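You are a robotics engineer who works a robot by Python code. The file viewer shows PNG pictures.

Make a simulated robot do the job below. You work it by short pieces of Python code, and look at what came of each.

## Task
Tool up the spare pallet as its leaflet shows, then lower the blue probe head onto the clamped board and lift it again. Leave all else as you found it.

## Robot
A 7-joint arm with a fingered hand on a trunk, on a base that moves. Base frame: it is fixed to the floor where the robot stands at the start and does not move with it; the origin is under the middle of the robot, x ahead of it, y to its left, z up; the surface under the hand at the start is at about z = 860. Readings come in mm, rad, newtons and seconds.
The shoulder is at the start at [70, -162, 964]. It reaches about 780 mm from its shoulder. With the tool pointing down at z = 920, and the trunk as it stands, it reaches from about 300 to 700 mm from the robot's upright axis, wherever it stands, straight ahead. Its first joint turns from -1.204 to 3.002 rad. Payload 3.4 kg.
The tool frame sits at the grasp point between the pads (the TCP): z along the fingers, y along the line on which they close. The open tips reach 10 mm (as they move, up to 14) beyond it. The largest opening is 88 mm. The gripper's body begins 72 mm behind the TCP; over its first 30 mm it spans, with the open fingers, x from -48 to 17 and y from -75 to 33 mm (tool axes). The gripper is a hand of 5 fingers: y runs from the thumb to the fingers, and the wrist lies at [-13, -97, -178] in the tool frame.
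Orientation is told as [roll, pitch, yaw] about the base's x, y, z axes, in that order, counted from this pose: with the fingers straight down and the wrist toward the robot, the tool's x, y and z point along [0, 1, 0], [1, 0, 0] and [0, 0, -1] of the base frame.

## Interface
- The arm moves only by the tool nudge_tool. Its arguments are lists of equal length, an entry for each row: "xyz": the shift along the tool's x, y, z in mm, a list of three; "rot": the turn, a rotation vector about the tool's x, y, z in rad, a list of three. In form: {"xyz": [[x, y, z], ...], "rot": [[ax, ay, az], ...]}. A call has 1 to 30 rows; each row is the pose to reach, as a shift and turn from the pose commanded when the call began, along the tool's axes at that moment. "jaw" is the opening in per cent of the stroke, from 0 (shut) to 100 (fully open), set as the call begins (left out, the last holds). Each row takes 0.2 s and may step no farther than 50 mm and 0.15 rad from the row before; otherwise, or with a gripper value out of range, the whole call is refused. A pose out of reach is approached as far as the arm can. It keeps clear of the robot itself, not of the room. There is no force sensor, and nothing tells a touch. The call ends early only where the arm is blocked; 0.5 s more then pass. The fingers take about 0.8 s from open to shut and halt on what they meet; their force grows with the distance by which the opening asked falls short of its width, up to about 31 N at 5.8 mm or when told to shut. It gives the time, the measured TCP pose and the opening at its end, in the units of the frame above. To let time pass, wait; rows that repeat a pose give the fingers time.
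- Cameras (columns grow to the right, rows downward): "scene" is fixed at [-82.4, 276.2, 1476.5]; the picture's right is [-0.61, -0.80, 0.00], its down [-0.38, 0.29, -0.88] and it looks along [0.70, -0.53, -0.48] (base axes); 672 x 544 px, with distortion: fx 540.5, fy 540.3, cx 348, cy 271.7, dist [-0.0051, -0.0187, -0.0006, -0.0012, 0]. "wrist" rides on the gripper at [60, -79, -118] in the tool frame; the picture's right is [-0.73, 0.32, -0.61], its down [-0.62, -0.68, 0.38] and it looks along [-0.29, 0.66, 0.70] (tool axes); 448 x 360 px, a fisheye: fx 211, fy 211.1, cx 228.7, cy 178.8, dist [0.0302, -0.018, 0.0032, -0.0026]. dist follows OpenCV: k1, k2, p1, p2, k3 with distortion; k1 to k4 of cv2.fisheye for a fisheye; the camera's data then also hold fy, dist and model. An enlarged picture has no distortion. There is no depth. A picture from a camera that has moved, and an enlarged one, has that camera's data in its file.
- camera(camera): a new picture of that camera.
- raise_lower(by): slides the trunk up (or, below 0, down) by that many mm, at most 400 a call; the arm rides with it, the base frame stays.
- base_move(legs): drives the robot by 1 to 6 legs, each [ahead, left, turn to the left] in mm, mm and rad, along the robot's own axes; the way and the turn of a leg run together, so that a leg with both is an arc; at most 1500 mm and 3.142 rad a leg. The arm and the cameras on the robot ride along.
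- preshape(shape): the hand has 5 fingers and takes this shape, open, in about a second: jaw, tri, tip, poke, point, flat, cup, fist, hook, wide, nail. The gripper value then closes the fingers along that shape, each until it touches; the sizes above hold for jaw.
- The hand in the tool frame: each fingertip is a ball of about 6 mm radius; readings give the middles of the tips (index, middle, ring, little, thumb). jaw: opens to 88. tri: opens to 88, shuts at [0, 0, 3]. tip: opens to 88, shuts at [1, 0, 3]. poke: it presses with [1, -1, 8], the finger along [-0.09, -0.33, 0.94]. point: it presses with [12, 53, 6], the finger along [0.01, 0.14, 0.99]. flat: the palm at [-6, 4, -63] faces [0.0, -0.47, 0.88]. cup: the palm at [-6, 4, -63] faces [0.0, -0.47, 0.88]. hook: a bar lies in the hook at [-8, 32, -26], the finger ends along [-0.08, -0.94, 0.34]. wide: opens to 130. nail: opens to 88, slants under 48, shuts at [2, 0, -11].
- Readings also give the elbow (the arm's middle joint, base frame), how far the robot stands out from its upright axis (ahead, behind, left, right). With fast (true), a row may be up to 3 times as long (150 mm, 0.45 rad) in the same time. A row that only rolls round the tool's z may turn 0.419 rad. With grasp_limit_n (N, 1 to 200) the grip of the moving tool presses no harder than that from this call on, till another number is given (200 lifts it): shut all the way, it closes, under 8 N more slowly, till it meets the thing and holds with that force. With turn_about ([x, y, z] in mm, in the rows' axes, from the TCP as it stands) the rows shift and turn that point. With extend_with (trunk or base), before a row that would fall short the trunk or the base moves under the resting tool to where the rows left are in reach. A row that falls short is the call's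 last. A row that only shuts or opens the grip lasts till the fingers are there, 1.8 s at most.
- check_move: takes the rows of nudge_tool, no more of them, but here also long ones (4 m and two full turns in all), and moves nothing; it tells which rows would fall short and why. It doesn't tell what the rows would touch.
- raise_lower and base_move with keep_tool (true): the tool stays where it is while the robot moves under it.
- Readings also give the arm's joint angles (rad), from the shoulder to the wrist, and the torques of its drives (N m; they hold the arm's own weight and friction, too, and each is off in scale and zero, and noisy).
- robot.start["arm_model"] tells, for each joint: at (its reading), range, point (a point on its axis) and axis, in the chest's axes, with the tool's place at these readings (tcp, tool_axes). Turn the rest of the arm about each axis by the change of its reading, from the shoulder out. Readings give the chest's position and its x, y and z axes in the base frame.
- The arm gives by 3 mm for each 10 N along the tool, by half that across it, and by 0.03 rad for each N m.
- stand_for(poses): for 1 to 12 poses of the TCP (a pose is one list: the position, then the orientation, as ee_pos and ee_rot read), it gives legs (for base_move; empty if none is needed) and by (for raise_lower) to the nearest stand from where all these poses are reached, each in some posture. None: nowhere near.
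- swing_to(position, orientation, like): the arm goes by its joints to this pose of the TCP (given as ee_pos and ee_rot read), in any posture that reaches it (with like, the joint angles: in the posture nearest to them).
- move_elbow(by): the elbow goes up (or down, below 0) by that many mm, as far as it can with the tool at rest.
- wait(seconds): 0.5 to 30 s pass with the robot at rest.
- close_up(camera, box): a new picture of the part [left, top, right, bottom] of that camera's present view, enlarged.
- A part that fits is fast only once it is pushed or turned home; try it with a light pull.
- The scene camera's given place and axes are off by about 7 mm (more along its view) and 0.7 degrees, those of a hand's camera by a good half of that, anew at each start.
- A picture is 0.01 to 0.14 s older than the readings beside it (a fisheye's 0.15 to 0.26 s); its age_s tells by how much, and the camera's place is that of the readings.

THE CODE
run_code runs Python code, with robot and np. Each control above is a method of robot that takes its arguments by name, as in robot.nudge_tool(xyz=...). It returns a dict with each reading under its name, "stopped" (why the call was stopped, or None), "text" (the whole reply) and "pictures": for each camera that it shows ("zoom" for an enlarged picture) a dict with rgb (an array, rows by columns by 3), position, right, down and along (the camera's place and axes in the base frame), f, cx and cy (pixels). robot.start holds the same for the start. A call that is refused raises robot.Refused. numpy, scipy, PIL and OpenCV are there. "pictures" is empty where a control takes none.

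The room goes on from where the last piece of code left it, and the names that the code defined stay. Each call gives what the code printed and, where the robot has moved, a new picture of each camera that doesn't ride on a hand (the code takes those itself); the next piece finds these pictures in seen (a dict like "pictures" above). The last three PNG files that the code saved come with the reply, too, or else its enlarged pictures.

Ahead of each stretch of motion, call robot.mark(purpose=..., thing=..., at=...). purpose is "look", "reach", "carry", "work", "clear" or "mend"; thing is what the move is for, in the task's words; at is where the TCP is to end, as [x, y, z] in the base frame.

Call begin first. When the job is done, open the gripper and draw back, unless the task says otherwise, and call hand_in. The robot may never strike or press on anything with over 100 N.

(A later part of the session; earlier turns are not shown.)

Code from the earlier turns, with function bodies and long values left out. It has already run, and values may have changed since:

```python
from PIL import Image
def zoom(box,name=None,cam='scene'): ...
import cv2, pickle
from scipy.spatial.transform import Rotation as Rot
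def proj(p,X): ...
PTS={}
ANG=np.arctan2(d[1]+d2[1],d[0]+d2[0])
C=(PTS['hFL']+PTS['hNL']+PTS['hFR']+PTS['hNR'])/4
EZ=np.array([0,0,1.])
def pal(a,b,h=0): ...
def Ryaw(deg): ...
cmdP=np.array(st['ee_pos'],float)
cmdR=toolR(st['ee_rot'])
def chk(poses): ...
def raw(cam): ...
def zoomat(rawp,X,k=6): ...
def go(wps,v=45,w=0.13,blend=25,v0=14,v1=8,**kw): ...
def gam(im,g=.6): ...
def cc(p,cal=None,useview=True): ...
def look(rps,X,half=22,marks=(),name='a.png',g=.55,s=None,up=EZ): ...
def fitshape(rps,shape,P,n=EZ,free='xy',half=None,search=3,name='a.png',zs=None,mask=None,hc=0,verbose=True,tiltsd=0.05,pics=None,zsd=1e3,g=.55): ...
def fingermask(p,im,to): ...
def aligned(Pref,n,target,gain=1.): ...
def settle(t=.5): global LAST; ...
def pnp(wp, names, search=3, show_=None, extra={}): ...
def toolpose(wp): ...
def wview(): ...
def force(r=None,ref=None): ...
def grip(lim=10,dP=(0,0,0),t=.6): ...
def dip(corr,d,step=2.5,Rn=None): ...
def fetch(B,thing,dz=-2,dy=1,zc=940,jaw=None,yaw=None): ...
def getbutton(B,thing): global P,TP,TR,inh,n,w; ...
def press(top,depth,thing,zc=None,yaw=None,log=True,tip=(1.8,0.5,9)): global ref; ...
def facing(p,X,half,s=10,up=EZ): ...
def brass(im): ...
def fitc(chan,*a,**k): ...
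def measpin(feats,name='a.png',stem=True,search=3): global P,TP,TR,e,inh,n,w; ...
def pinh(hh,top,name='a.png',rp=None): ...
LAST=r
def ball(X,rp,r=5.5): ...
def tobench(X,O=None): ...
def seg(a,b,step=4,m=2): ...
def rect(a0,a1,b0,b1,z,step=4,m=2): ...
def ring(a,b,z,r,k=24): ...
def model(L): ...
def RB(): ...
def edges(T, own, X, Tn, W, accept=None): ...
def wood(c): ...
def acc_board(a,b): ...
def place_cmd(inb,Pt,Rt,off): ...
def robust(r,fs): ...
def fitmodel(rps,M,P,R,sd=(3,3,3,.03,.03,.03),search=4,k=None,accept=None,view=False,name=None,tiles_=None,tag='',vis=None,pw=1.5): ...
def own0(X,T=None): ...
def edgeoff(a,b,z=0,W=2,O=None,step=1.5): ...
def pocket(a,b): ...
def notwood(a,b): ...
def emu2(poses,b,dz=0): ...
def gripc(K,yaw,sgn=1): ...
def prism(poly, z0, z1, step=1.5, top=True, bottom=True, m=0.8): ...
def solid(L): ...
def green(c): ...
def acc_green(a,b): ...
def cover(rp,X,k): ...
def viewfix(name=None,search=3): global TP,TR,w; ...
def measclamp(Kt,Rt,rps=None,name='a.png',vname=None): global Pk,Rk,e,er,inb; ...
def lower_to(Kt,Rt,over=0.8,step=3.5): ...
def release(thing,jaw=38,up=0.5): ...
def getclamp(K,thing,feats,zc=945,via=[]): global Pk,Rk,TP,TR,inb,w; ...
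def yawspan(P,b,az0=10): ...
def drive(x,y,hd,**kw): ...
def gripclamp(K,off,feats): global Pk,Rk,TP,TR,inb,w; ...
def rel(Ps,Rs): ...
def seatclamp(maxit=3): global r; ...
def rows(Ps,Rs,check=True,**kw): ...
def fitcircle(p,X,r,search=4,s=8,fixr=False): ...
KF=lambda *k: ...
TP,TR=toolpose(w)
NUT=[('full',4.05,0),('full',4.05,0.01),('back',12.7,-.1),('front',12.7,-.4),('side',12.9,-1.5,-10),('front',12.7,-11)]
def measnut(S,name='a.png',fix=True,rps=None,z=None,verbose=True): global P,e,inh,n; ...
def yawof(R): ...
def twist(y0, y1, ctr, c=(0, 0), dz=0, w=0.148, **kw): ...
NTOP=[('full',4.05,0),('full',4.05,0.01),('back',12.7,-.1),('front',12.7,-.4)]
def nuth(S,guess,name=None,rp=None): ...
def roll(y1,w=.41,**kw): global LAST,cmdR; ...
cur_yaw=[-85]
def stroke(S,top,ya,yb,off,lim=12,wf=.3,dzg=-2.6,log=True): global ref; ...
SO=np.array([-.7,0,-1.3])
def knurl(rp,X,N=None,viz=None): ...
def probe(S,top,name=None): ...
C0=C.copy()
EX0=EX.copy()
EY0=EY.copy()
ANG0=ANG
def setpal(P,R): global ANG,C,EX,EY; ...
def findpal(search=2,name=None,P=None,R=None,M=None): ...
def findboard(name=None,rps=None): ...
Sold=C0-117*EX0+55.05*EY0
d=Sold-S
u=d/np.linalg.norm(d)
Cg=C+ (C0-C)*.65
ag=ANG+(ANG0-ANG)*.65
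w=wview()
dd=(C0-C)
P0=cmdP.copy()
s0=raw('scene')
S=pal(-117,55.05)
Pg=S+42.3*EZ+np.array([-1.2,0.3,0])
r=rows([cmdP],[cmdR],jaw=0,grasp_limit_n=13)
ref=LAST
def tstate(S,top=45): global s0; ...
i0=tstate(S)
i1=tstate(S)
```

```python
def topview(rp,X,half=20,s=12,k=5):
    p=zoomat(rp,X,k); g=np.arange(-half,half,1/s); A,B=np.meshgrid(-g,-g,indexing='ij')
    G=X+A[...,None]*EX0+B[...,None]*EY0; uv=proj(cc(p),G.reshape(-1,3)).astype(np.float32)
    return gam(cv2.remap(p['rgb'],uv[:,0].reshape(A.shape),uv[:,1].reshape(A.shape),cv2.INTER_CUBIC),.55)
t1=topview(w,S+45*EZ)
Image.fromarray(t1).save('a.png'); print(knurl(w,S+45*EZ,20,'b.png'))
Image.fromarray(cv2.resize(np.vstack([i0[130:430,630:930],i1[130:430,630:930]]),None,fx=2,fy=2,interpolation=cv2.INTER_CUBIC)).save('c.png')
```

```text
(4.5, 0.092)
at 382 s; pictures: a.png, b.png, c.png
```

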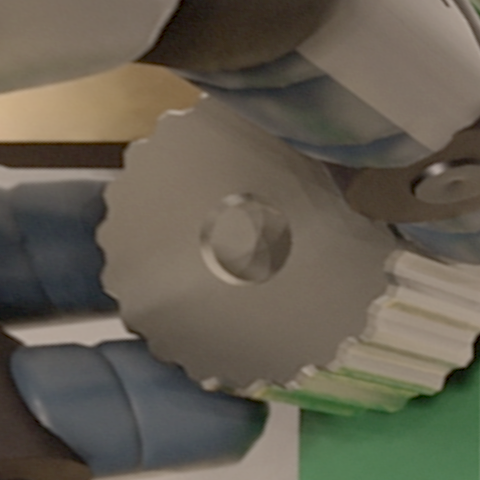

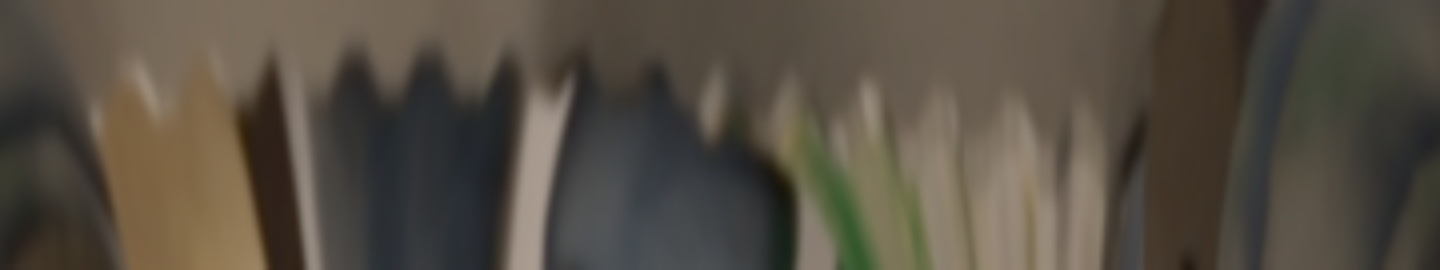

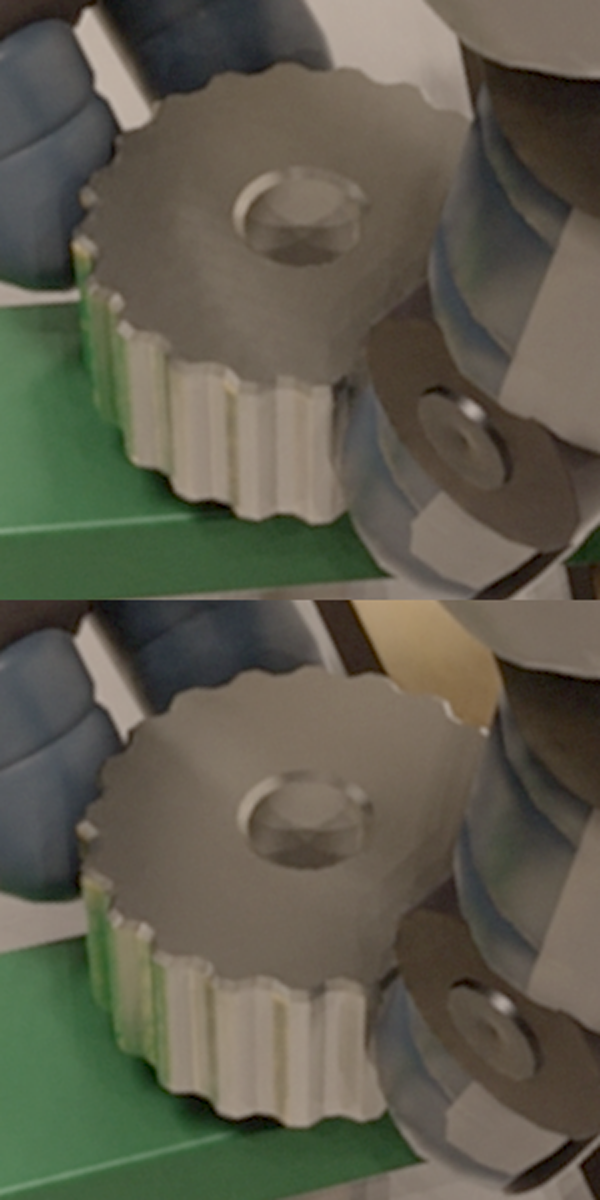

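```python
print(NUT,NTOP); print({k:np.round(v,1) for k,v in PTS.items()})
for k in('n1','n2'): print(k,yawspan(PTS[k],(58.2,-105.7,-11.5)))
print('NR',yawspan(pal(-117,-55.05,45),(58.2,-105.7,-11.5)))
print('FL',yawspan(pal(117,55.05,45),(58.2,-105.7,-11.5)),'FR',yawspan(pal(117,-55.05,45),(58.2,-105.7,-11.5)))
for k in('n1','n2','n4'): print(k,'F',yawspan(PTS[k],(165,-150,0)))
print('F: FL',yawspan(pal(117,55.05,45),(165,-150,0)),'FR',yawspan(pal(117,-55.05,45),(165,-150,0)))
```

```text
[('full', 4.05, 0), ('full', 4.05, 0.01), ('back', 12.7, -0.1), ('front', 12.7, -0.4), ('side', 12.9, -1.5, -10), ('front', 12.7, -11)] [('full', 4.05, 0), ('full', 4.05, 0.01), ('back', 12.7, -0.1), ('front', 12.7, -0.4)]
{'b1': array([ 440.6, -106.9,  889.3]), 'b2': array([430.9, -47.7, 889.3]), 'bdL': array([ 587.1, -555.5,  895.8]), 'c1': array([579.1, -83.8, 899.4]), 'c3': array([559.2,  34.6, 899.4]), 'c4': array([549.3,  93.8, 899.4]), 'hFL': array([ 647.6, -221.4,  877.1]), 'hNL': array([ 499.6, -246.3,  877.1]), 'hNR': array([ 528.9, -420.2,  877.1]), 'm1': array([ 418.5, -144. ,  867.4]), 'm2': array([ 485.2, -543.2,  867.4]), 'pL': array([ 572.7, -227.9,  877.1]), 'pR': array([ 638.4, -407.8,  877.1]), 'pegF': array([ 690.7, -165.7,  887.7]), 'pegN': array([ 439.2, -207.9,  887.7]), 't0_0': array([ 570.9, -159.4, 1112.8]), 't0_1': array([ 572.9, -174.2, 1112.2]), 't0_2': array([ 572.4, -187.9, 1114.3]), 't0_4': array([ 471.7, -165.1, 1114.2]), 'tag': array([ 485.4, -470.1,  877.1]), 'hFR': array([ 676.8, -395.2,  877.1]), 'm3': array([ 776.9, -493.8,  867.4]), 'c2': array([569.1, -24.6, 899.4]), 'bdR': array([ 652.7, -735.3,  895.8]), 't1_0': array([ 480.5, -108.9,  982.7]), 't1_1': array([ 484.6, -122.8,  982.1]), 't1_4': array([ 426.6, -125.5,  982.4]), 'b3': array([420.9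,  11.6, 889.3]), 'b4': array([410.9,  70.7, 889.3]), 't2_0': array([460.8, -96.3, 887. ]), 't2_1': array([ 463.5, -110.1,  887.1]), 't2_4': array([ 414.3, -111.8,  887. ]), 'p1': array([499.6, -96.8, 889.4]), 'p2': array([489.6, -37.6, 889.4]), 'n1': array([486.5,  19.2, 882.4]), 'n2': array([457.8,  72.7, 882.4]), 'n3': array([461.9, 123.8, 882.4]), 'n4': array([597.1, 153.6, 882.4]), 'r1': array([634.2, -25. , 883.4]), 'r2': array([641.4,  25.3, 883.4]), 'y': array([621.5,  84.5, 878.4]), 'kb1': array([ 440.5, -106.8,  877.4]), 'kb2': array([430.5, -47.5, 877.4]), 'kb3': array([420.6,  11.6, 877.4]), 'kb4': array([410.7,  70.9, 877.4]), 'kp1': array([499.7, -96.8, 877.4]), 'kp2': array([489.6, -37.6, 877.4])}
n1 [-20, 140]
n2 [0, 130]
NR [-130, 150]
FL [-70, 60] FR [-60, 40]
n1 F [0, 190]
n2 F [None, None]
n4 F [None, None]
F: FL [-100, 140] FR [-110, 120]
at 382 s; pictures: scene
```

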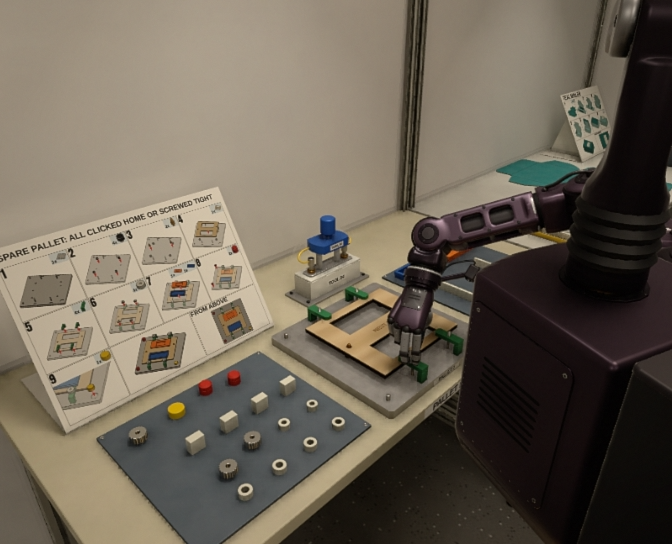

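```python
s0=raw('scene')
for k in('n1','n2','n4'):
    P,n=fitshape([s0],NUT,PTS[k],EZ,free='xy',hc=-6,search=2.5,name=None,g=.7); print(k,P,fitshape.q); PTS[k]=P
release('knurled nut (near left)',jaw=45,up=.3)
N_=PTS['n2']; robot.mark(purpose='reach',thing='knurled nut',at=(N_-2.6*EZ).tolist())
P0=cmdP.copy()
go([(P0+35*EZ,None),([N_[0]+5,N_[1]-20,P0[2]+35],80),(N_+18*EZ,75)],blend=25)
settle(); w=wview()
def nutrel(N_,shape=NUT,hc=-6,name='a.png',**kw):
    global w,TP,TR
    w=wview(); TP,TR=toolpose(w)
    P,n=fitshape([w],shape,N_,EZ,free='xy',hc=hc,search=4,mask=fingermask,name=name,g=.7,**kw); print('part seen at',P,fitshape.q,'vs',N_,'TP',TP,'part-TP',P-TP,'TP-cmd',TP-cmdP); return P
P=nutrel(N_)
pnp(w,['kb1','kb2','kb3','kb4','kp1','kp2']); TP2,_=toolpose(w); print('TP by mat',TP2,'part-TP',N_-TP2)
```

```text
n1 [486.45  19.13 882.39] [0.45]
n2 [457.77  72.79 882.39] [0.42]
n4 [597.18 153.59 882.39] [0.48]
t 386.9 pos [458.0, 74.6, 901.2] rot [0.002, 0.002, 1.311] w 39.8 stopped None
part seen at [457.5   73.43 882.39] [0.35] vs [457.77  72.79 882.39] TP [456.69  74.3  900.44] part-TP [  0.81  -0.87 -18.04] TP-cmd [-1.08  1.51  0.04]
pnp ['kb3', 'kb4', 'kp2'] [-0.6  -1.12  1.28] [-0.53  0.18 -0.58] rms 0.04
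TP by mat [456.1   73.06 901.67] part-TP [  1.66  -0.28 -19.28]
at 387 s; pictures: scene, a.png
```

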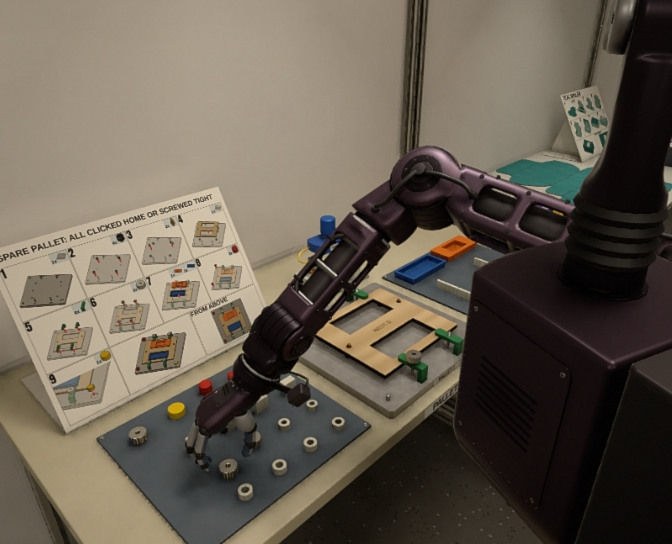

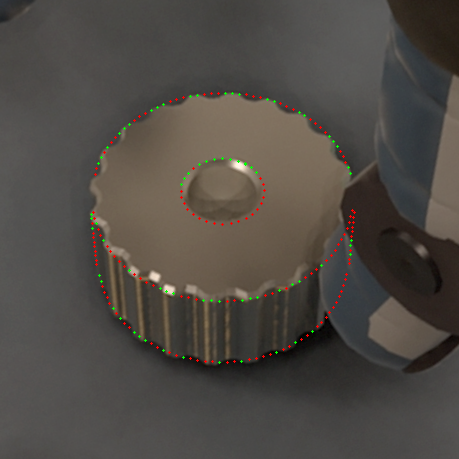

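```python
P1=cmdP+[1.2,-.6,0]
rows([P1-z*EZ for z in (7,14,19,21.5)],[cmdR]*4,check=False)
grip(11,t=.5)
w=wview(); pnp(w,['kb1','kb2','kb3','kb4','kp1','kp2']); TP,TR=toolpose(w)
P,n=fitshape([w],NUT,N_,EZ,free='xy',hc=-6,search=3,mask=fingermask,name='a.png',g=.7); inh=(TR.T@(P-TP),TR.T@n); print(P-N_,inh)
```

```text
grip 20.4 [[7.6, 14.4, 2.7], [-7.2, 13.9, 3.0], [-19.9, -6.0, -50.7], [-29.4, -7.1, -56.0], [1.3, -17.6, 2.0]]
pnp ['kb3', 'kb4'] [-1.4  -0.56  0.77] [-0.06  0.58 -0.03] rms 0.06
[-0.45 -1.39 -0.  ] (array([-0.15, -1.06, -2.86]), array([ 0., -0., -1.]))
at 390 s; pictures: scene, a.png
```

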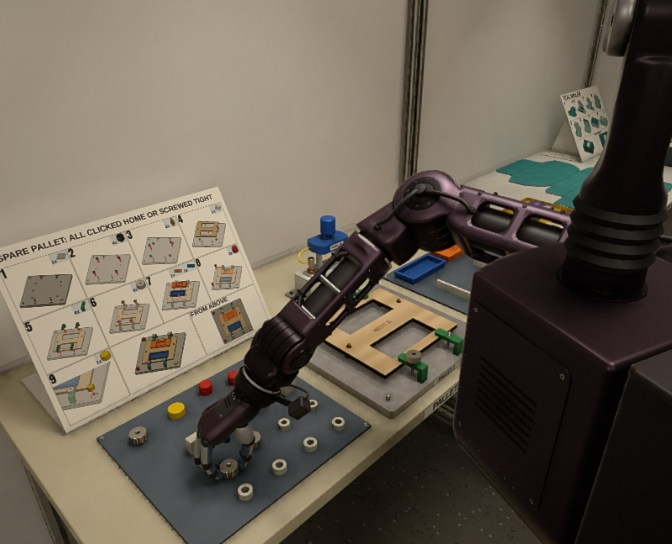

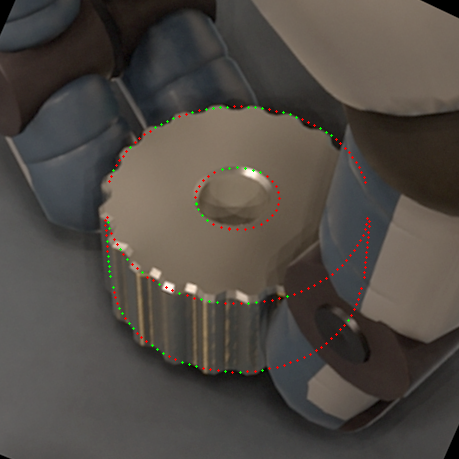

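```python
s0=raw('scene'); findpal(2)
S=pal(-117,-55.05); yw=45
Pt=S+58*EZ-Ryaw(yw)@inh[0]+[-.5,0,-1]
robot.mark(purpose='carry',thing='knurled nut',at=(Pt-9*EZ).tolist())
P0=cmdP.copy()
go([([P0[0],P0[1],960],None),([Pt[0],Pt[1],965],yw),(Pt,yw)],blend=35); settle()
s0=raw('scene'); measnut(S)
```

```text
pallet inliers [186] of [434] x [-0.02 -0.   -0.  ] [ 0.    0.   -0.13]
pallet moved 0.02 mm -0.01 deg; from start a -5.2 b 6.2 turn -0.02
t 394.8 pos [475.2, -387.7, 931.0] rot [-0.004, -0.003, 0.786] w 17.7 stopped None
view inliers [299] of [828] x [ 1.52 -0.24  1.24] [-0.99  3.24  0.13]
n [ 0.05 -0.03  1.  ] [0.37, 0.45] in hand [-0.19 -0.91 -2.9 ] bottom-tip [-0.61  0.19  3.87] top [ 0.08 -0.18 57.05] TP-cmd [ 0.45 -0.27  0.  ]
at 395 s; pictures: scene, a.png
```

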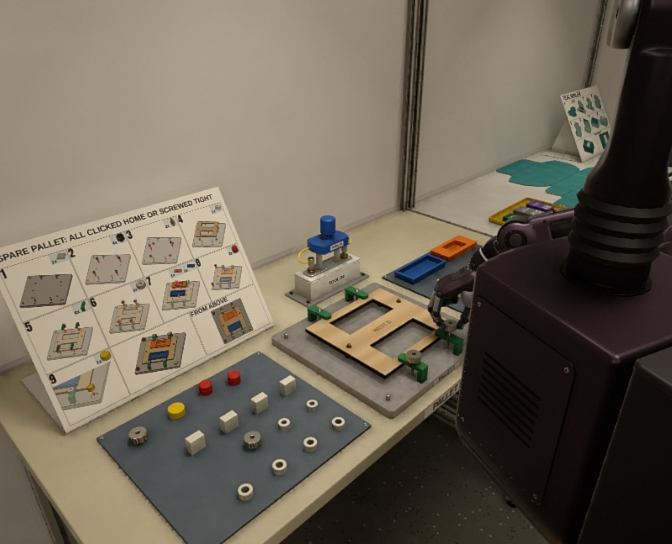

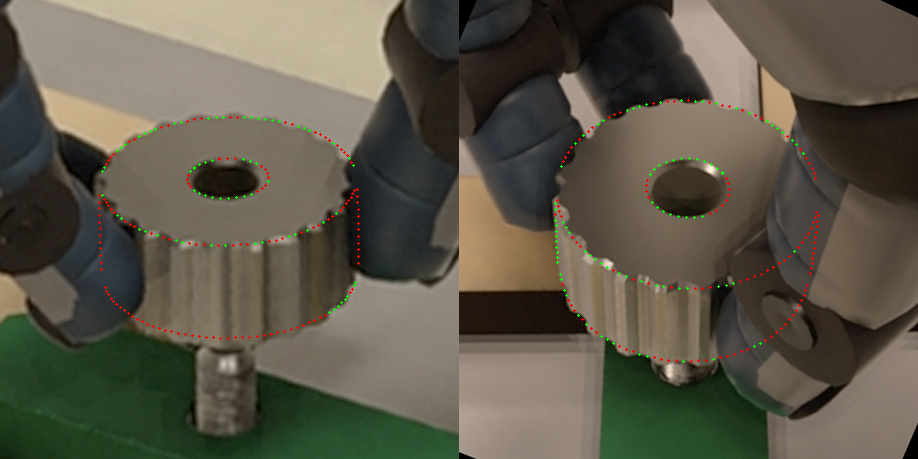

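```python
Pb=P-15*n
Pn,Rn=aligned(Pb,n,S+(41.5)*EZ,gain=.7); print(Pn-cmdP)
rows([Pn,Pn-2.5*EZ,Pn-5*EZ,Pn-7*EZ,Pn-8.5*EZ],[Rn]*5,check=False); settle()
s0=raw('scene'); measnut(S); print(LAST['fingertips'],LAST['width'])
```

```text
[ 0.22  0.02 -0.54]
view inliers [317] of [828] x [ 1.52 -1.    1.29] [0.38 1.58 0.13]
n [ 0.05 -0.01  1.  ] [0.36, 0.5] in hand [-0.38 -0.8  -2.68] bottom-tip [-0.44  0.15 -4.07] top [ 0.24 -0.05 49.11] TP-cmd [ 0.27 -0.13  1.34]
[[6.9, 12.3, 2.3], [-8.5, 12.7, 3.8], [-20.7, -4.0, -54.5], [-31.2, -4.0, -58.9], [0.1, -17.8, 3.5]] 17.8
at 397 s; pictures: scene, a.png
```

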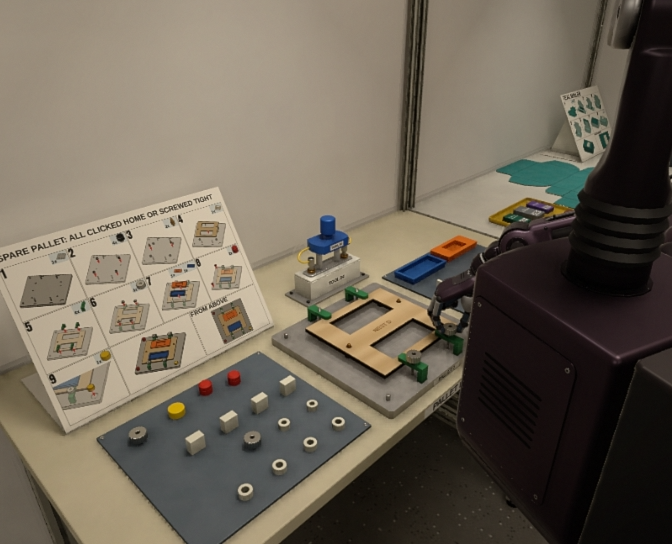

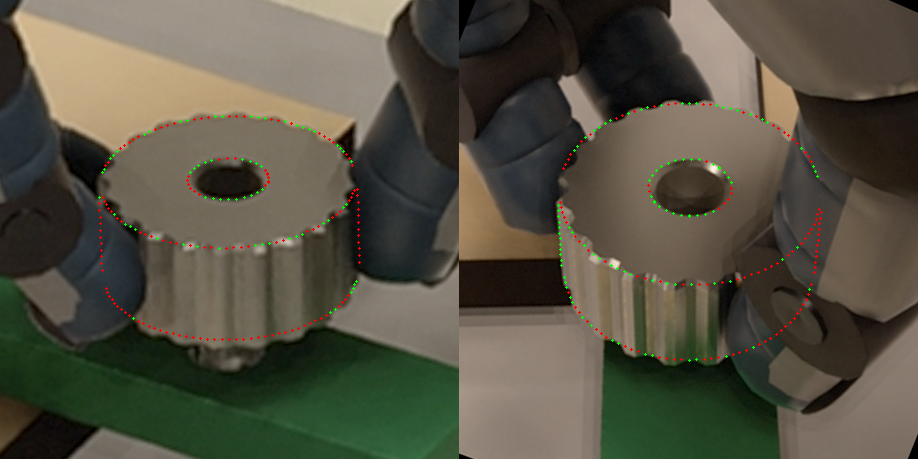

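```python
robot.mark(purpose='work',thing='knurled nut (near right)',at=(S+42.5*EZ).tolist())
print(chk([(cmdP,y) for y in np.arange(45,-126,-10)])['text'][:120]); print(chk([(cmdP,y) for y in np.arange(45,151,10)])['text'][:120])
offS=cmdP-TP; offS[2]=-1.3; print(offS)
ctr=np.array([S[0]+offS[0],S[1]+offS[1],cmdP[2]])
r=twist(45,12,ctr,c=(-.2,-.5),dz=-.4,w=.12); cur_yaw[0]=12
rows([np.r_[ctr[:2],cmdP[2]]],[Ryaw(6)],check=False); cur_yaw[0]=6
r=roll(-105,.3); settle(); s0=raw('scene')
print(LAST['width'],LAST['fingertips'],np.array(LAST['ee_pos'])-cmdP,LAST['joint angles'])
viewfix(); print(TP-S,nuth(S,48.5,'b.png'),nuth(S,48.5,None,w)); look([s0,w],S+44*EZ,30,[],'a.png');
```

```text
every row is in reach
fingertips at the last pose, as now bent (base frame): [[475.0, -402.0, 919.0], [462.0, -393.0, 91
every row is in reach
fingertips at the last pose, as now bent (base frame): [[462.0, -386.0, 919.0], [470.0, -373.0, 91
[-0.27  0.13 -1.3 ]
17.9 [[6.9, 12.3, 2.3], [-7.8, 13.3, 4.0], [-20.7, -4.0, -54.5], [-31.2, -4.0, -58.9], [-1.5, -17.2, 2.2]] [ 0.07 -1.52  0.85] [1.904, 0.36, -2.443, 1.758, 1.597, -1.421, 2.883]
view inliers [215] of [383] x [ 1.78 -0.11  0.9 ] [-1.92 -0.25  0.92]
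[ 0.04 -0.71 45.95] (48.57, array([-0.12, -0.1 ]), [0.46]) (48.9, array([-0.12,  0.14]), [0.52])
at 401 s; pictures: scene, b.png, a.png
```

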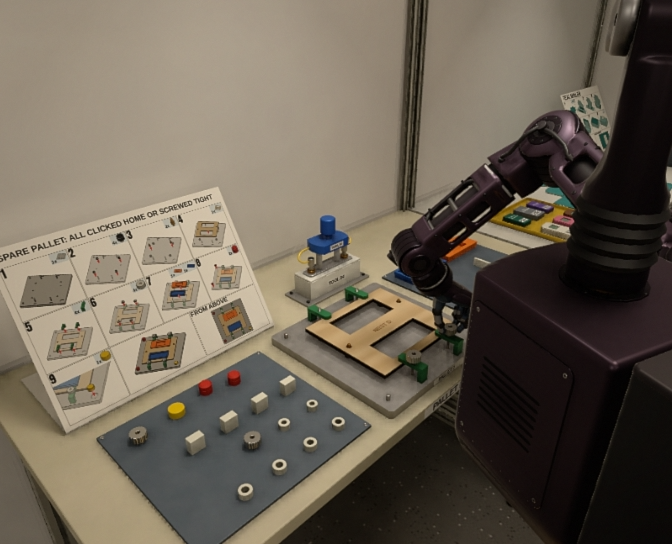

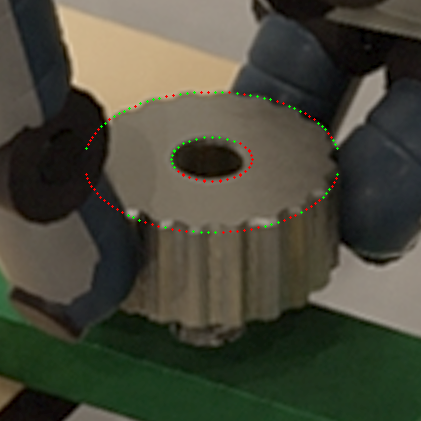

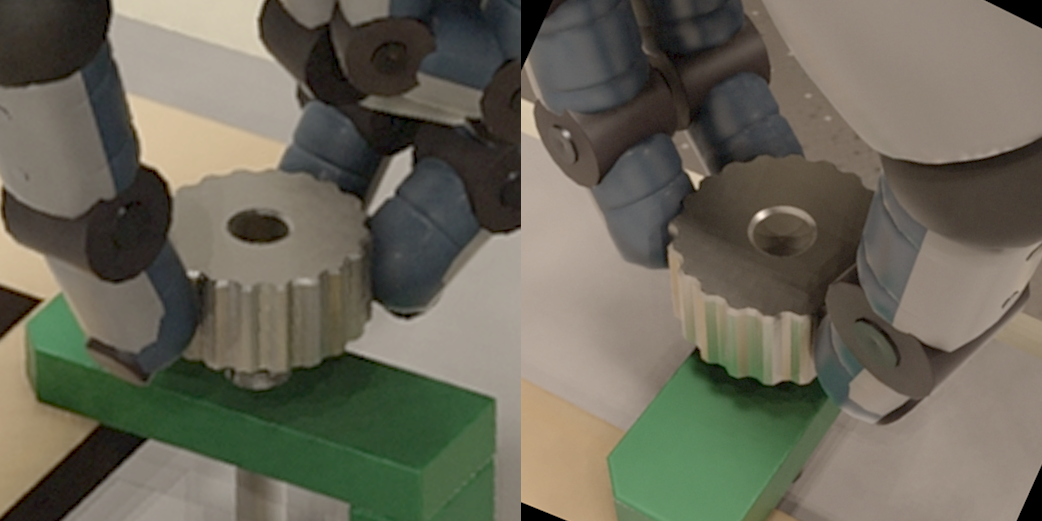

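```python
def rundown(S,top,ya,yb,off,nmax,stopat,lim=10):
    global s0
    for i in range(nmax):
        r=stroke(S,top,ya,yb,off,lim=lim)
        top-=(ya-yb)/360*.97
        if r['width']<15 or abs(r['fingertips'][4][0])>4: print('grip disturbed'); break
        if top-(ya-yb)/360<stopat: break
    settle(); s0=raw('scene'); print('expected',top,'seen',nuth(S,top,'b.png')); return top
top=rundown(S,48.57,135,-105,np.array([-.3,.6,-1.0]),4,45.5)
findpal(2); viewfix(); print(TP-S,nuth(S,top,None,w)); look([s0,w],S+42*EZ,30,[],'a.png');
```

```text
stroke 10.0s w 19.0 17.2 err [0.9  1.61 0.18] [-1.8   1.51  0.28] yaw lag 0.0 [7.7, 14.6, 3.6] [-8.1, 14.3, 4.6] [-0.9, -15.5, 3.0]
stroke 10.5s w 21.4 19.6 err [0.8  1.51 0.02] [-1.3   2.01 -0.78] yaw lag 0.4 [7.4, 17.0, 2.8] [-7.4, 15.3, 3.1] [0.4, -16.1, 1.8]
stroke 10.0s w 19.8 19.6 err [-0.6   3.31 -0.03] [-2.7   0.41 -0.03] yaw lag 0.2 [6.6, 14.9, 3.0] [-7.3, 14.7, 3.9] [-0.4, -15.3, 2.5]
stroke 10.4s w 21.7 21.6 err [ 0.4   0.31 -0.48] [-1.5   1.11  0.32] yaw lag 0.3 [7.3, 17.4, 2.7] [-9.4, 14.8, 2.3] [0.7, -16.7, 2.6]
expected 45.98333333333333 seen (45.99, array([-0.12, -0.1 ]), [0.4])
pallet inliers [278] of [434] x [0.05 0.03 0.  ] [ 0.   -0.    0.09]
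pallet moved 0.06 mm 0.01 deg; from start a -5.2 b 6.2 turn -0.02
view inliers [219] of [388] x [ 1.99 -1.15 -0.69] [-1.39 -0.32  1.79]
[-1.67  1.46 44.05] (46.32, array([-0.19,  0.21]), [0.48])
at 443 s; pictures: scene, b.png, a.png
```

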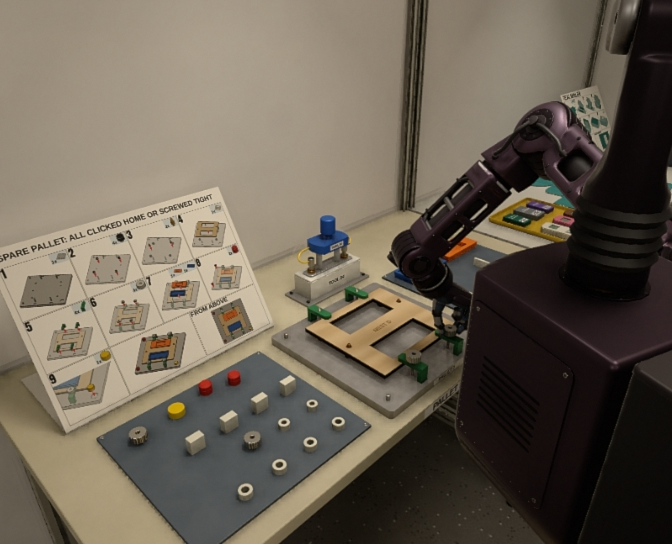

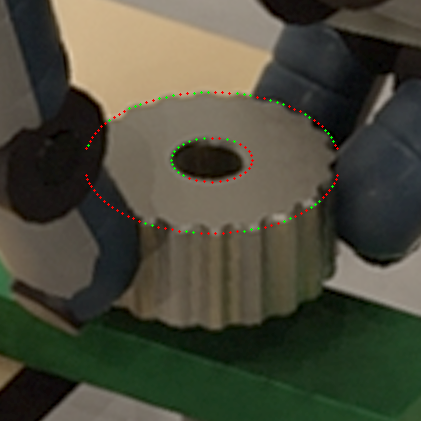

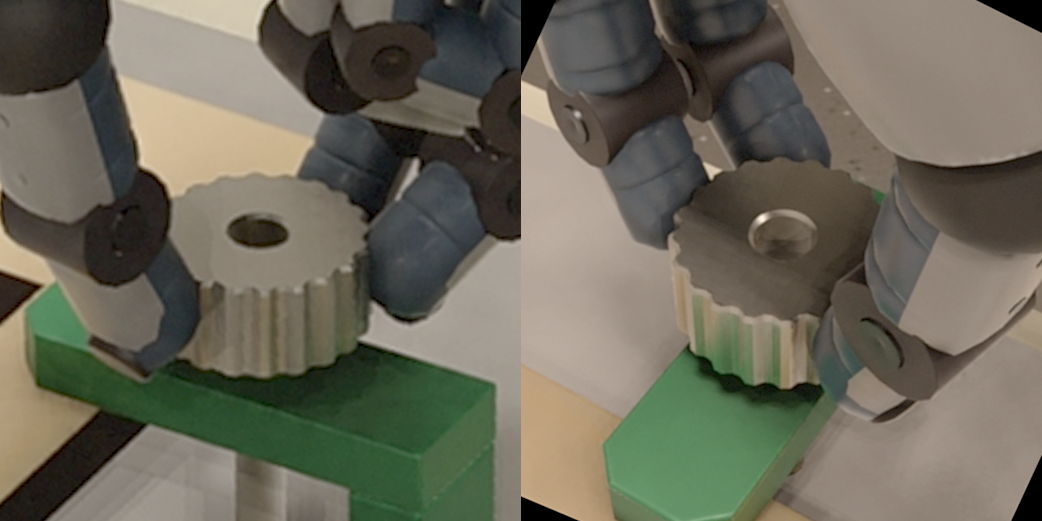

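```python
def feel(ymin,step=15,thr=2.6,base=None):
    xs=[LAST['fingertips'][4][0]] if base is None else [base]
    while cur_yaw[0]-step>=ymin-1e-6:
        r=roll(cur_yaw[0]-step,.3); f=r['fingertips']; b=np.median(xs[-4:])
        print('  yaw',cur_yaw[0],'w',r['width'],f[0],f[1],f[4],'err',np.array(r['ee_pos'])-cmdP,'t',r['t'])
        if f[4][0]<b-thr or r['width']<14.5: print('resists'); return True
        xs.append(f[4][0])
    return False
OFR=np.array([.3,-.3,-1.4])
r=stroke(S,45.7,135,-45,OFR,lim=11)
tight=r['fingertips'][4][0]<-3 or feel(-105)
settle(); s0=raw('scene'); print(nuth(S,45.3,'b.png')); findpal(2); findboard(); viewfix(); print(TP-S,nuth(S,45.3,None,w)); look([s0,w],S+42*EZ,30,[],'a.png');
```

```text
stroke 9.8s w 22.3 20.0 err [ 1.8  -0.19  0.95] [-1.5   2.31 -0.45] yaw lag 0.3 [6.9, 17.2, 3.0] [-6.7, 14.7, 3.6] [-1.7, -15.4, 1.8]
  yaw -60 w 21.1 [6.9, 17.2, 3.0] [-6.7, 14.7, 3.6] [-0.3, -16.1, 2.3] err [-1.9   2.11 -0.45] t 453.1
  yaw -75 w 21.2 [7.0, 17.6, 3.0] [-6.7, 14.7, 3.6] [-0.3, -16.1, 2.3] err [-2.    2.51 -0.65] t 453.7
  yaw -90 w 21.2 [7.0, 17.6, 3.0] [-7.4, 15.8, 2.8] [-0.3, -16.1, 2.3] err [-2.5   2.51 -0.25] t 454.3
  yaw -105 w 21.6 [7.0, 17.6, 3.0] [-7.4, 15.8, 2.8] [0.2, -15.5, 2.0] err [-2.2   2.71 -0.15] t 454.8
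(45.33, array([-0.1 , -0.09]), [0.45])
pallet inliers [279] of [434] x [0.02 0.   0.  ] [ 0.   -0.    0.02]
pallet moved 0.02 mm 0.00 deg; from start a -5.2 b 6.2 turn -0.02
board inliers [358] of [442] x [-0.11 -0.1   1.13] [  0.6  -16.32  -2.27]
board [-0.13 -0.07 22.13] [-0.12 -0.93 -0.13] over buttons FL FR NL NR [23.16, 23.53, 20.73, 21.1]
view inliers [224] of [387] x [ 0.22 -0.92  0.35] [-1.43 -0.08  1.13]
[-0.75  1.66 41.92] (45.58, array([-0.2 ,  0.23]), [0.45])
at 455 s; pictures: scene, b.png, a.png
```

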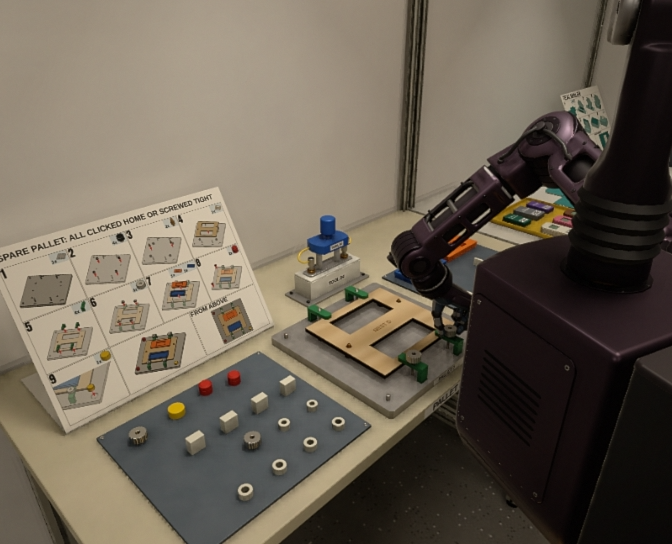

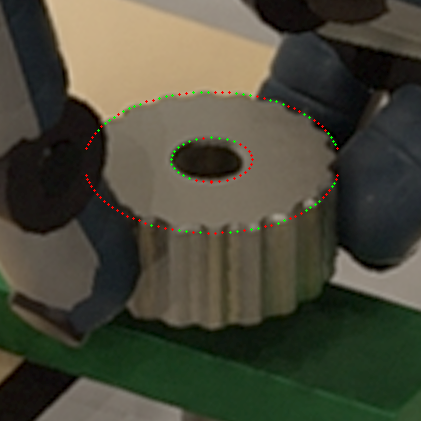

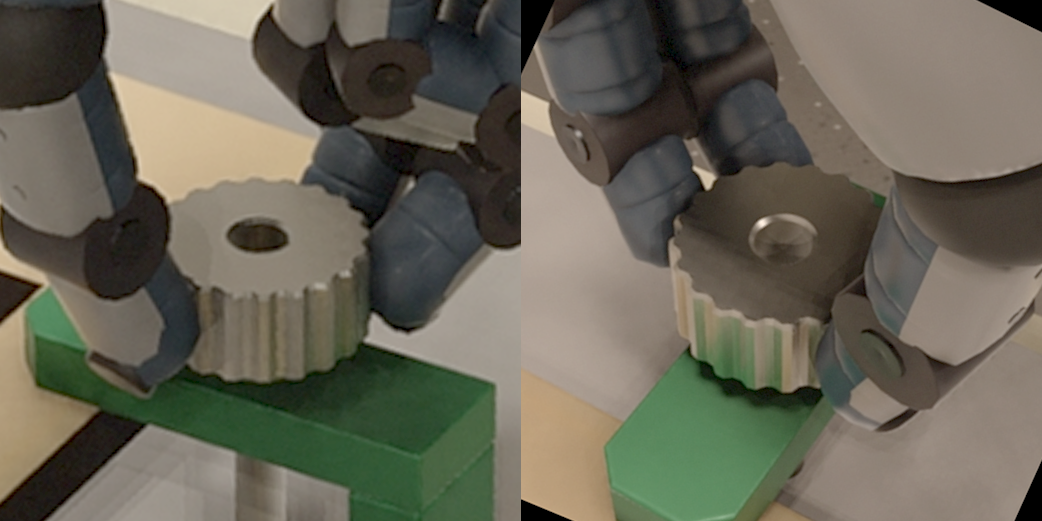

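```python
def regrip(S,top,ya,off,lim=12,dzg=-2.6):
    global ref
    Pg=S+(top+dzg)*EZ+off
    rows([cmdP],[cmdR],jaw=43)
    if np.linalg.norm(Pg-cmdP)>.3:
        y=cur_yaw[0]+8; rows([Pg],[Ryaw(y)],check=False); cur_yaw[0]=y
    r=roll(ya); p1=np.array(r['ee_pos'])-cmdP
    r=rows([cmdP],[cmdR],jaw=0,grasp_limit_n=lim); ref=r; print('regrip',r['width'],p1,[r['fingertips'][i] for i in(0,1,4)])
regrip(S,45.2,45,np.array([0,-.5,-1.2]),12)
tight=feel(-105)
settle(); s0=raw('scene'); print(nuth(S,45.1,'b.png')); findpal(2); findboard(); viewfix(); print(TP-S,nuth(S,45.1,None,w),knurl(s0,S+45.1*EZ,20),knurl(w,S+45.4*EZ,20)); look([s0,w],S+42*EZ,30,[],'a.png');
```

```text
regrip 20.2 [-0.9   2.11  0.05] [[7.7, 14.4, 3.3], [-7.5, 13.5, 2.6], [-0.5, -16.5, 2.0]]
  yaw 30 w 19.1 [7.7, 14.4, 3.3] [-7.5, 13.5, 2.6] [-1.4, -17.2, 2.2] err [0.2  1.21 1.25] t 462.4
  yaw 15 w 18.6 [7.7, 14.4, 3.3] [-7.5, 13.5, 2.6] [-0.3, -16.8, 1.9] err [0.4  0.61 0.15] t 463.1
  yaw 0 w 18.6 [7.7, 14.4, 3.3] [-7.5, 13.5, 2.6] [0.6, -17.6, 2.1] err [ 0.2   0.21 -0.05] t 463.6
  yaw -15 w 18.5 [7.7, 14.4, 3.3] [-7.5, 13.5, 2.6] [0.6, -17.6, 2.1] err [-0.1  -0.09  0.35] t 464.2
  yaw -30 w 18.4 [7.7, 14.4, 3.3] [-6.7, 12.9, 3.0] [-1.1, -17.1, 1.9] err [-0.3   0.01  0.35] t 464.9
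  yaw -45 w 18.4 [7.7, 14.4, 3.3] [-6.7, 12.9, 3.0] [-1.1, -17.1, 1.9] err [-0.1  -0.29  0.85] t 465.8
  yaw -60 w 18.4 [7.7, 14.4, 3.3] [-9.0, 13.1, 2.6] [-0.1, -18.0, 1.7] err [-2.4  -0.59 -0.15] t 466.4
  yaw -75 w 18.1 [6.9, 13.7, 2.6] [-9.0, 13.1, 2.6] [1.5, -17.3, 1.7] err [-2.9  -0.19  0.05] t 467.1
  yaw -90 w 18.3 [6.9, 13.7, 2.6] [-9.0, 13.1, 2.6] [0.7, -16.2, 1.9] err [-2.1   0.51  1.15] t 467.6
  yaw -105 w 18.1 [7.5, 13.7, 3.5] [-7.5, 12.5, 3.5] [0.7, -16.2, 1.9] err [-2.2   1.01  1.25] t 468.2
(44.93, array([-0.09, -0.08]), [0.43])
pallet inliers [280] of [434] x [0.02 0.   0.  ] [ 0.   -0.   -0.01]
pallet moved 0.02 mm -0.00 deg; from start a -5.1 b 6.2 turn -0.02
board inliers [361] of [442] x [-0.14 -0.12  1.15] [  0.8  -15.31  -1.92]
board [-0.16 -0.1  22.15] [-0.1  -0.87 -0.11] over buttons FL FR NL NR [23.14, 23.44, 20.85, 21.16]
view inliers [217] of [378] x [ 0.81  0.82 -0.58] [-1.08  0.34  1.42]
[-1.42 -0.18 42.77] (45.13, array([-0.14,  0.16]), [0.5]) (2.7, 0.136) (2.5, 0.125)
at 469 s; pictures: scene, b.png, a.png
```

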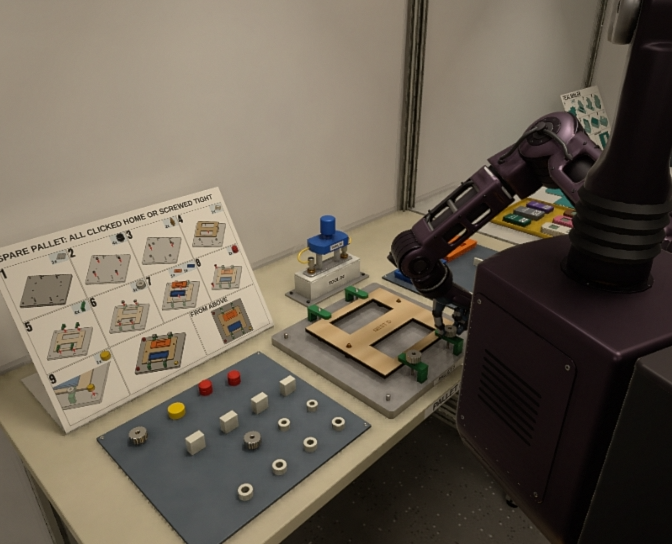

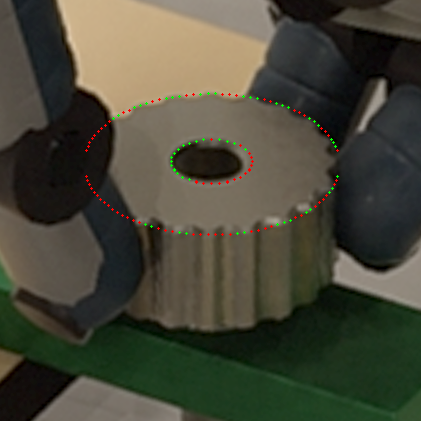

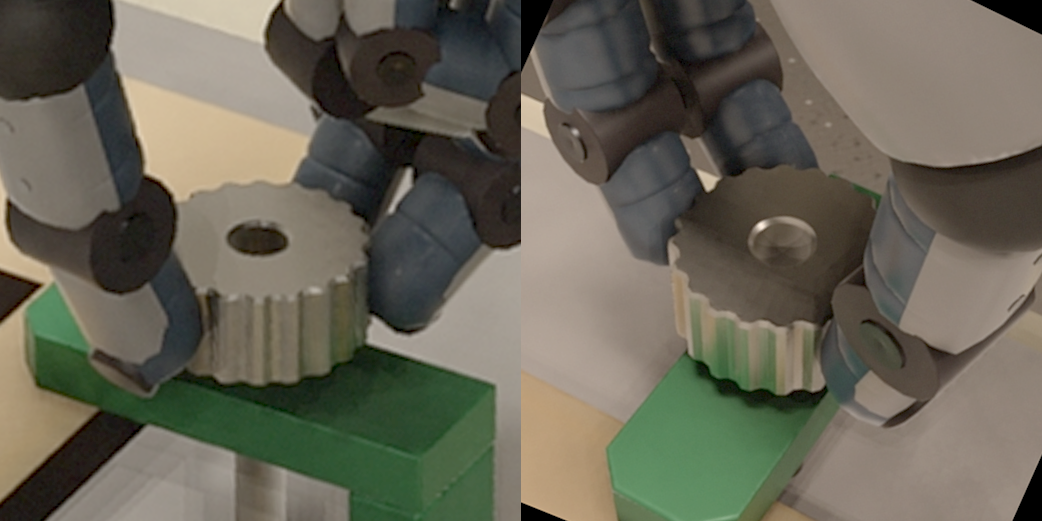

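```python
S1=pal(-117,55.05)
print(nuth(S1,45),w['position'])
ims=[]
for X in (S1+36*EZ,PTS['n1']-7*EZ,PTS['n4']-7*EZ):
    row=[]
    for rp in (s0,w):
        try: row.append(look([rp],X,24,[],None,s=9))
        except Exception as ex: row.append(np.zeros((432,432,3),np.uint8))
    ims.append(np.vstack([cv2.resize(a,(432,432)) for a in row]))
Image.fromarray(np.hstack(ims)).save('a.png')
zoom([120,270,160,302],'b.png');
```

```text
(44.88, array([-0.05, -0.05]), [0.51]) [ 552.  -328.9 1038.1]
at 469 s; pictures: a.png, b.png
```

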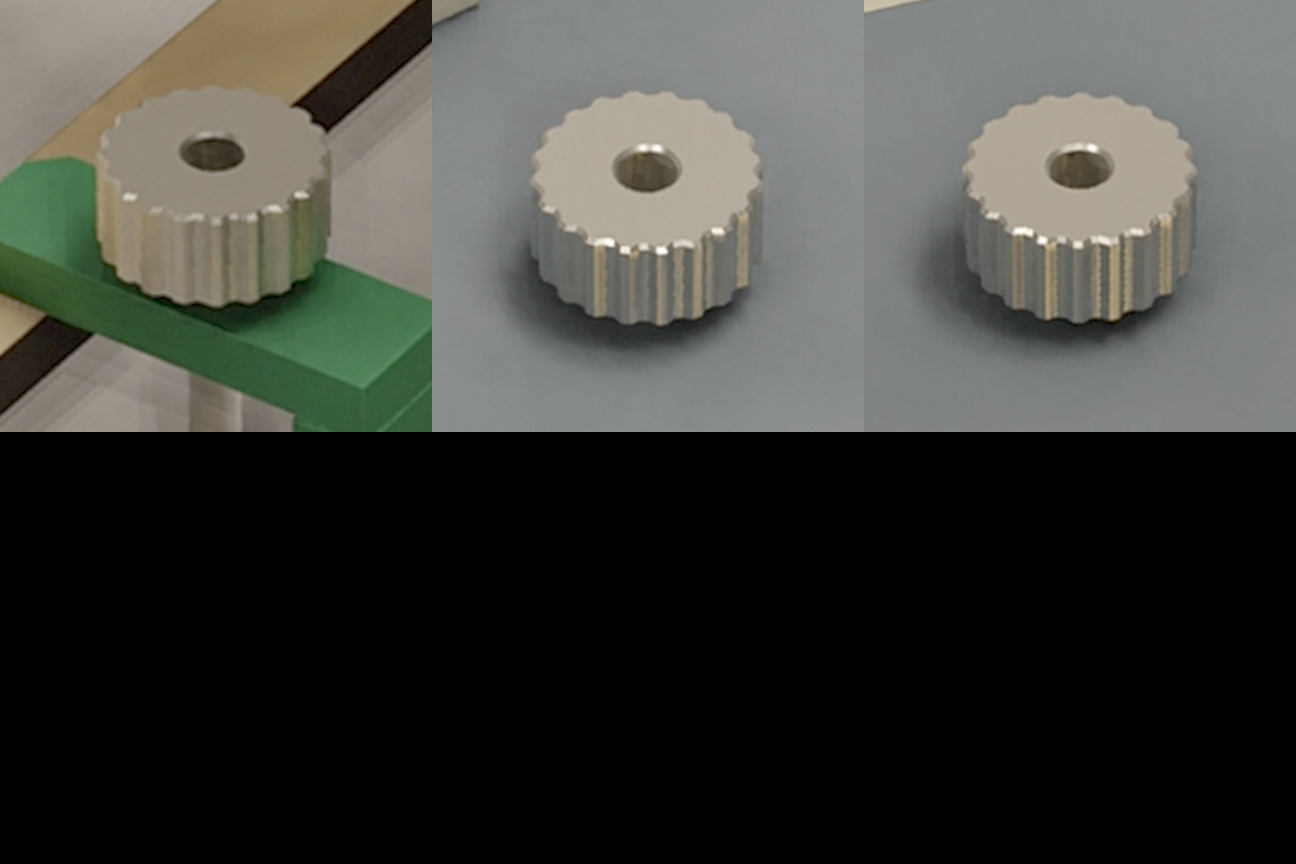

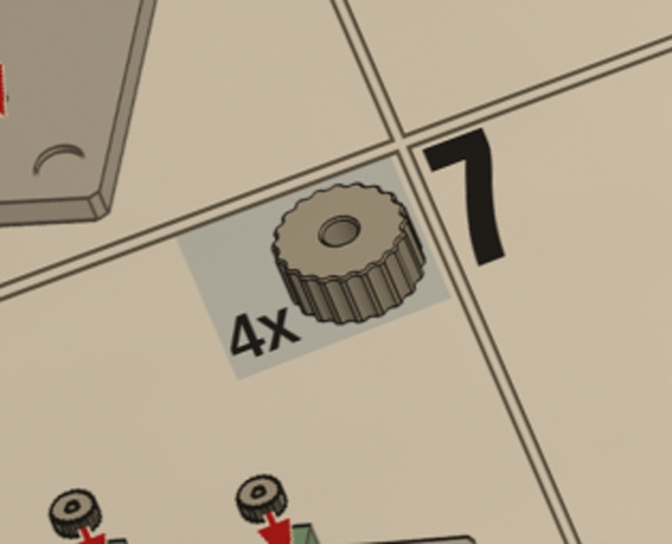

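```python
regrip(S,44.9,105,np.array([0,-.8,-1.0]),12)
tight=feel(-105)
settle(); s0=raw('scene'); findpal(2); findboard(); viewfix(); print(TP-S,nuth(S,44.6,None,w),knurl(s0,S+44.6*EZ,20),knurl(w,S+44.8*EZ,20)); look([s0,w],S+42*EZ,30,[],'a.png'); print(nuth(S,44.6,'b.png'))
```

```text
regrip 21.6 [1.1  1.91 0.65] [[8.4, 15.9, 2.8], [-7.2, 14.8, 3.0], [-0.4, -16.4, 2.5]]
  yaw 90 w 18.9 [8.6, 14.8, 2.3] [-6.9, 15.0, 2.3] [-2.3, -15.5, 2.2] err [1.1  3.21 0.15] t 475.6
  yaw 75 w 18.9 [8.6, 14.8, 2.3] [-7.4, 14.4, 2.7] [-2.3, -15.5, 2.2] err [1.1  2.91 0.15] t 476.3
  yaw 60 w 18.1 [8.6, 14.8, 2.3] [-8.0, 12.9, 3.4] [-2.3, -15.5, 2.2] err [2.2  1.41 1.45] t 477.0
  yaw 45 w 17.7 [8.0, 16.0, 2.9] [-7.8, 13.1, 2.5] [-2.9, -16.0, 3.0] err [ 1.    0.01 -1.05] t 477.7
  yaw 30 w 16.6 [7.6, 15.7, 4.2] [-7.8, 12.1, 2.1] [-3.3, -15.1, 1.3] err [ 1.1  -1.29  0.55] t 478.4
  yaw 15 w 17.3 [7.6, 14.4, 4.6] [-8.4, 11.3, 1.9] [-3.3, -15.1, 1.3] err [ 1.4  -2.49 -0.25] t 479.2
  yaw 0 w 16.9 [6.7, 15.6, 2.4] [-8.2, 10.5, 2.0] [-5.3, -13.6, 0.8] err [ 0.   -2.69 -1.05] t 479.9
  yaw -15 w 16.3 [6.7, 15.6, 2.4] [-8.2, 10.5, 2.0] [-6.4, -14.3, 1.5] err [-0.3  -2.89  1.15] t 480.5
resists
pallet inliers [291] of [434] x [0.01 0.02 0.  ] [ 0.   -0.   -0.01]
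pallet moved 0.02 mm -0.00 deg; from start a -5.1 b 6.2 turn -0.02
board inliers [337] of [442] x [-0.13 -0.1   1.07] [  0.8  -15.37  -1.88]
board [-0.15 -0.08 22.07] [-0.1  -0.88 -0.11] over buttons FL FR NL NR [23.06, 23.37, 20.77, 21.07]
view inliers [325] of [789] x [ 2.32 -0.78 -0.17] [-2.38  7.15  1.7 ]
[ 0.37 -4.85 41.65] (44.85, array([0.24, 0.21]), [0.45]) (1.0, 0.108) (2.7, 0.158)
(45.05, array([0.05, 0.04]), [0.41])
at 481 s; pictures: scene, a.png, b.png
```

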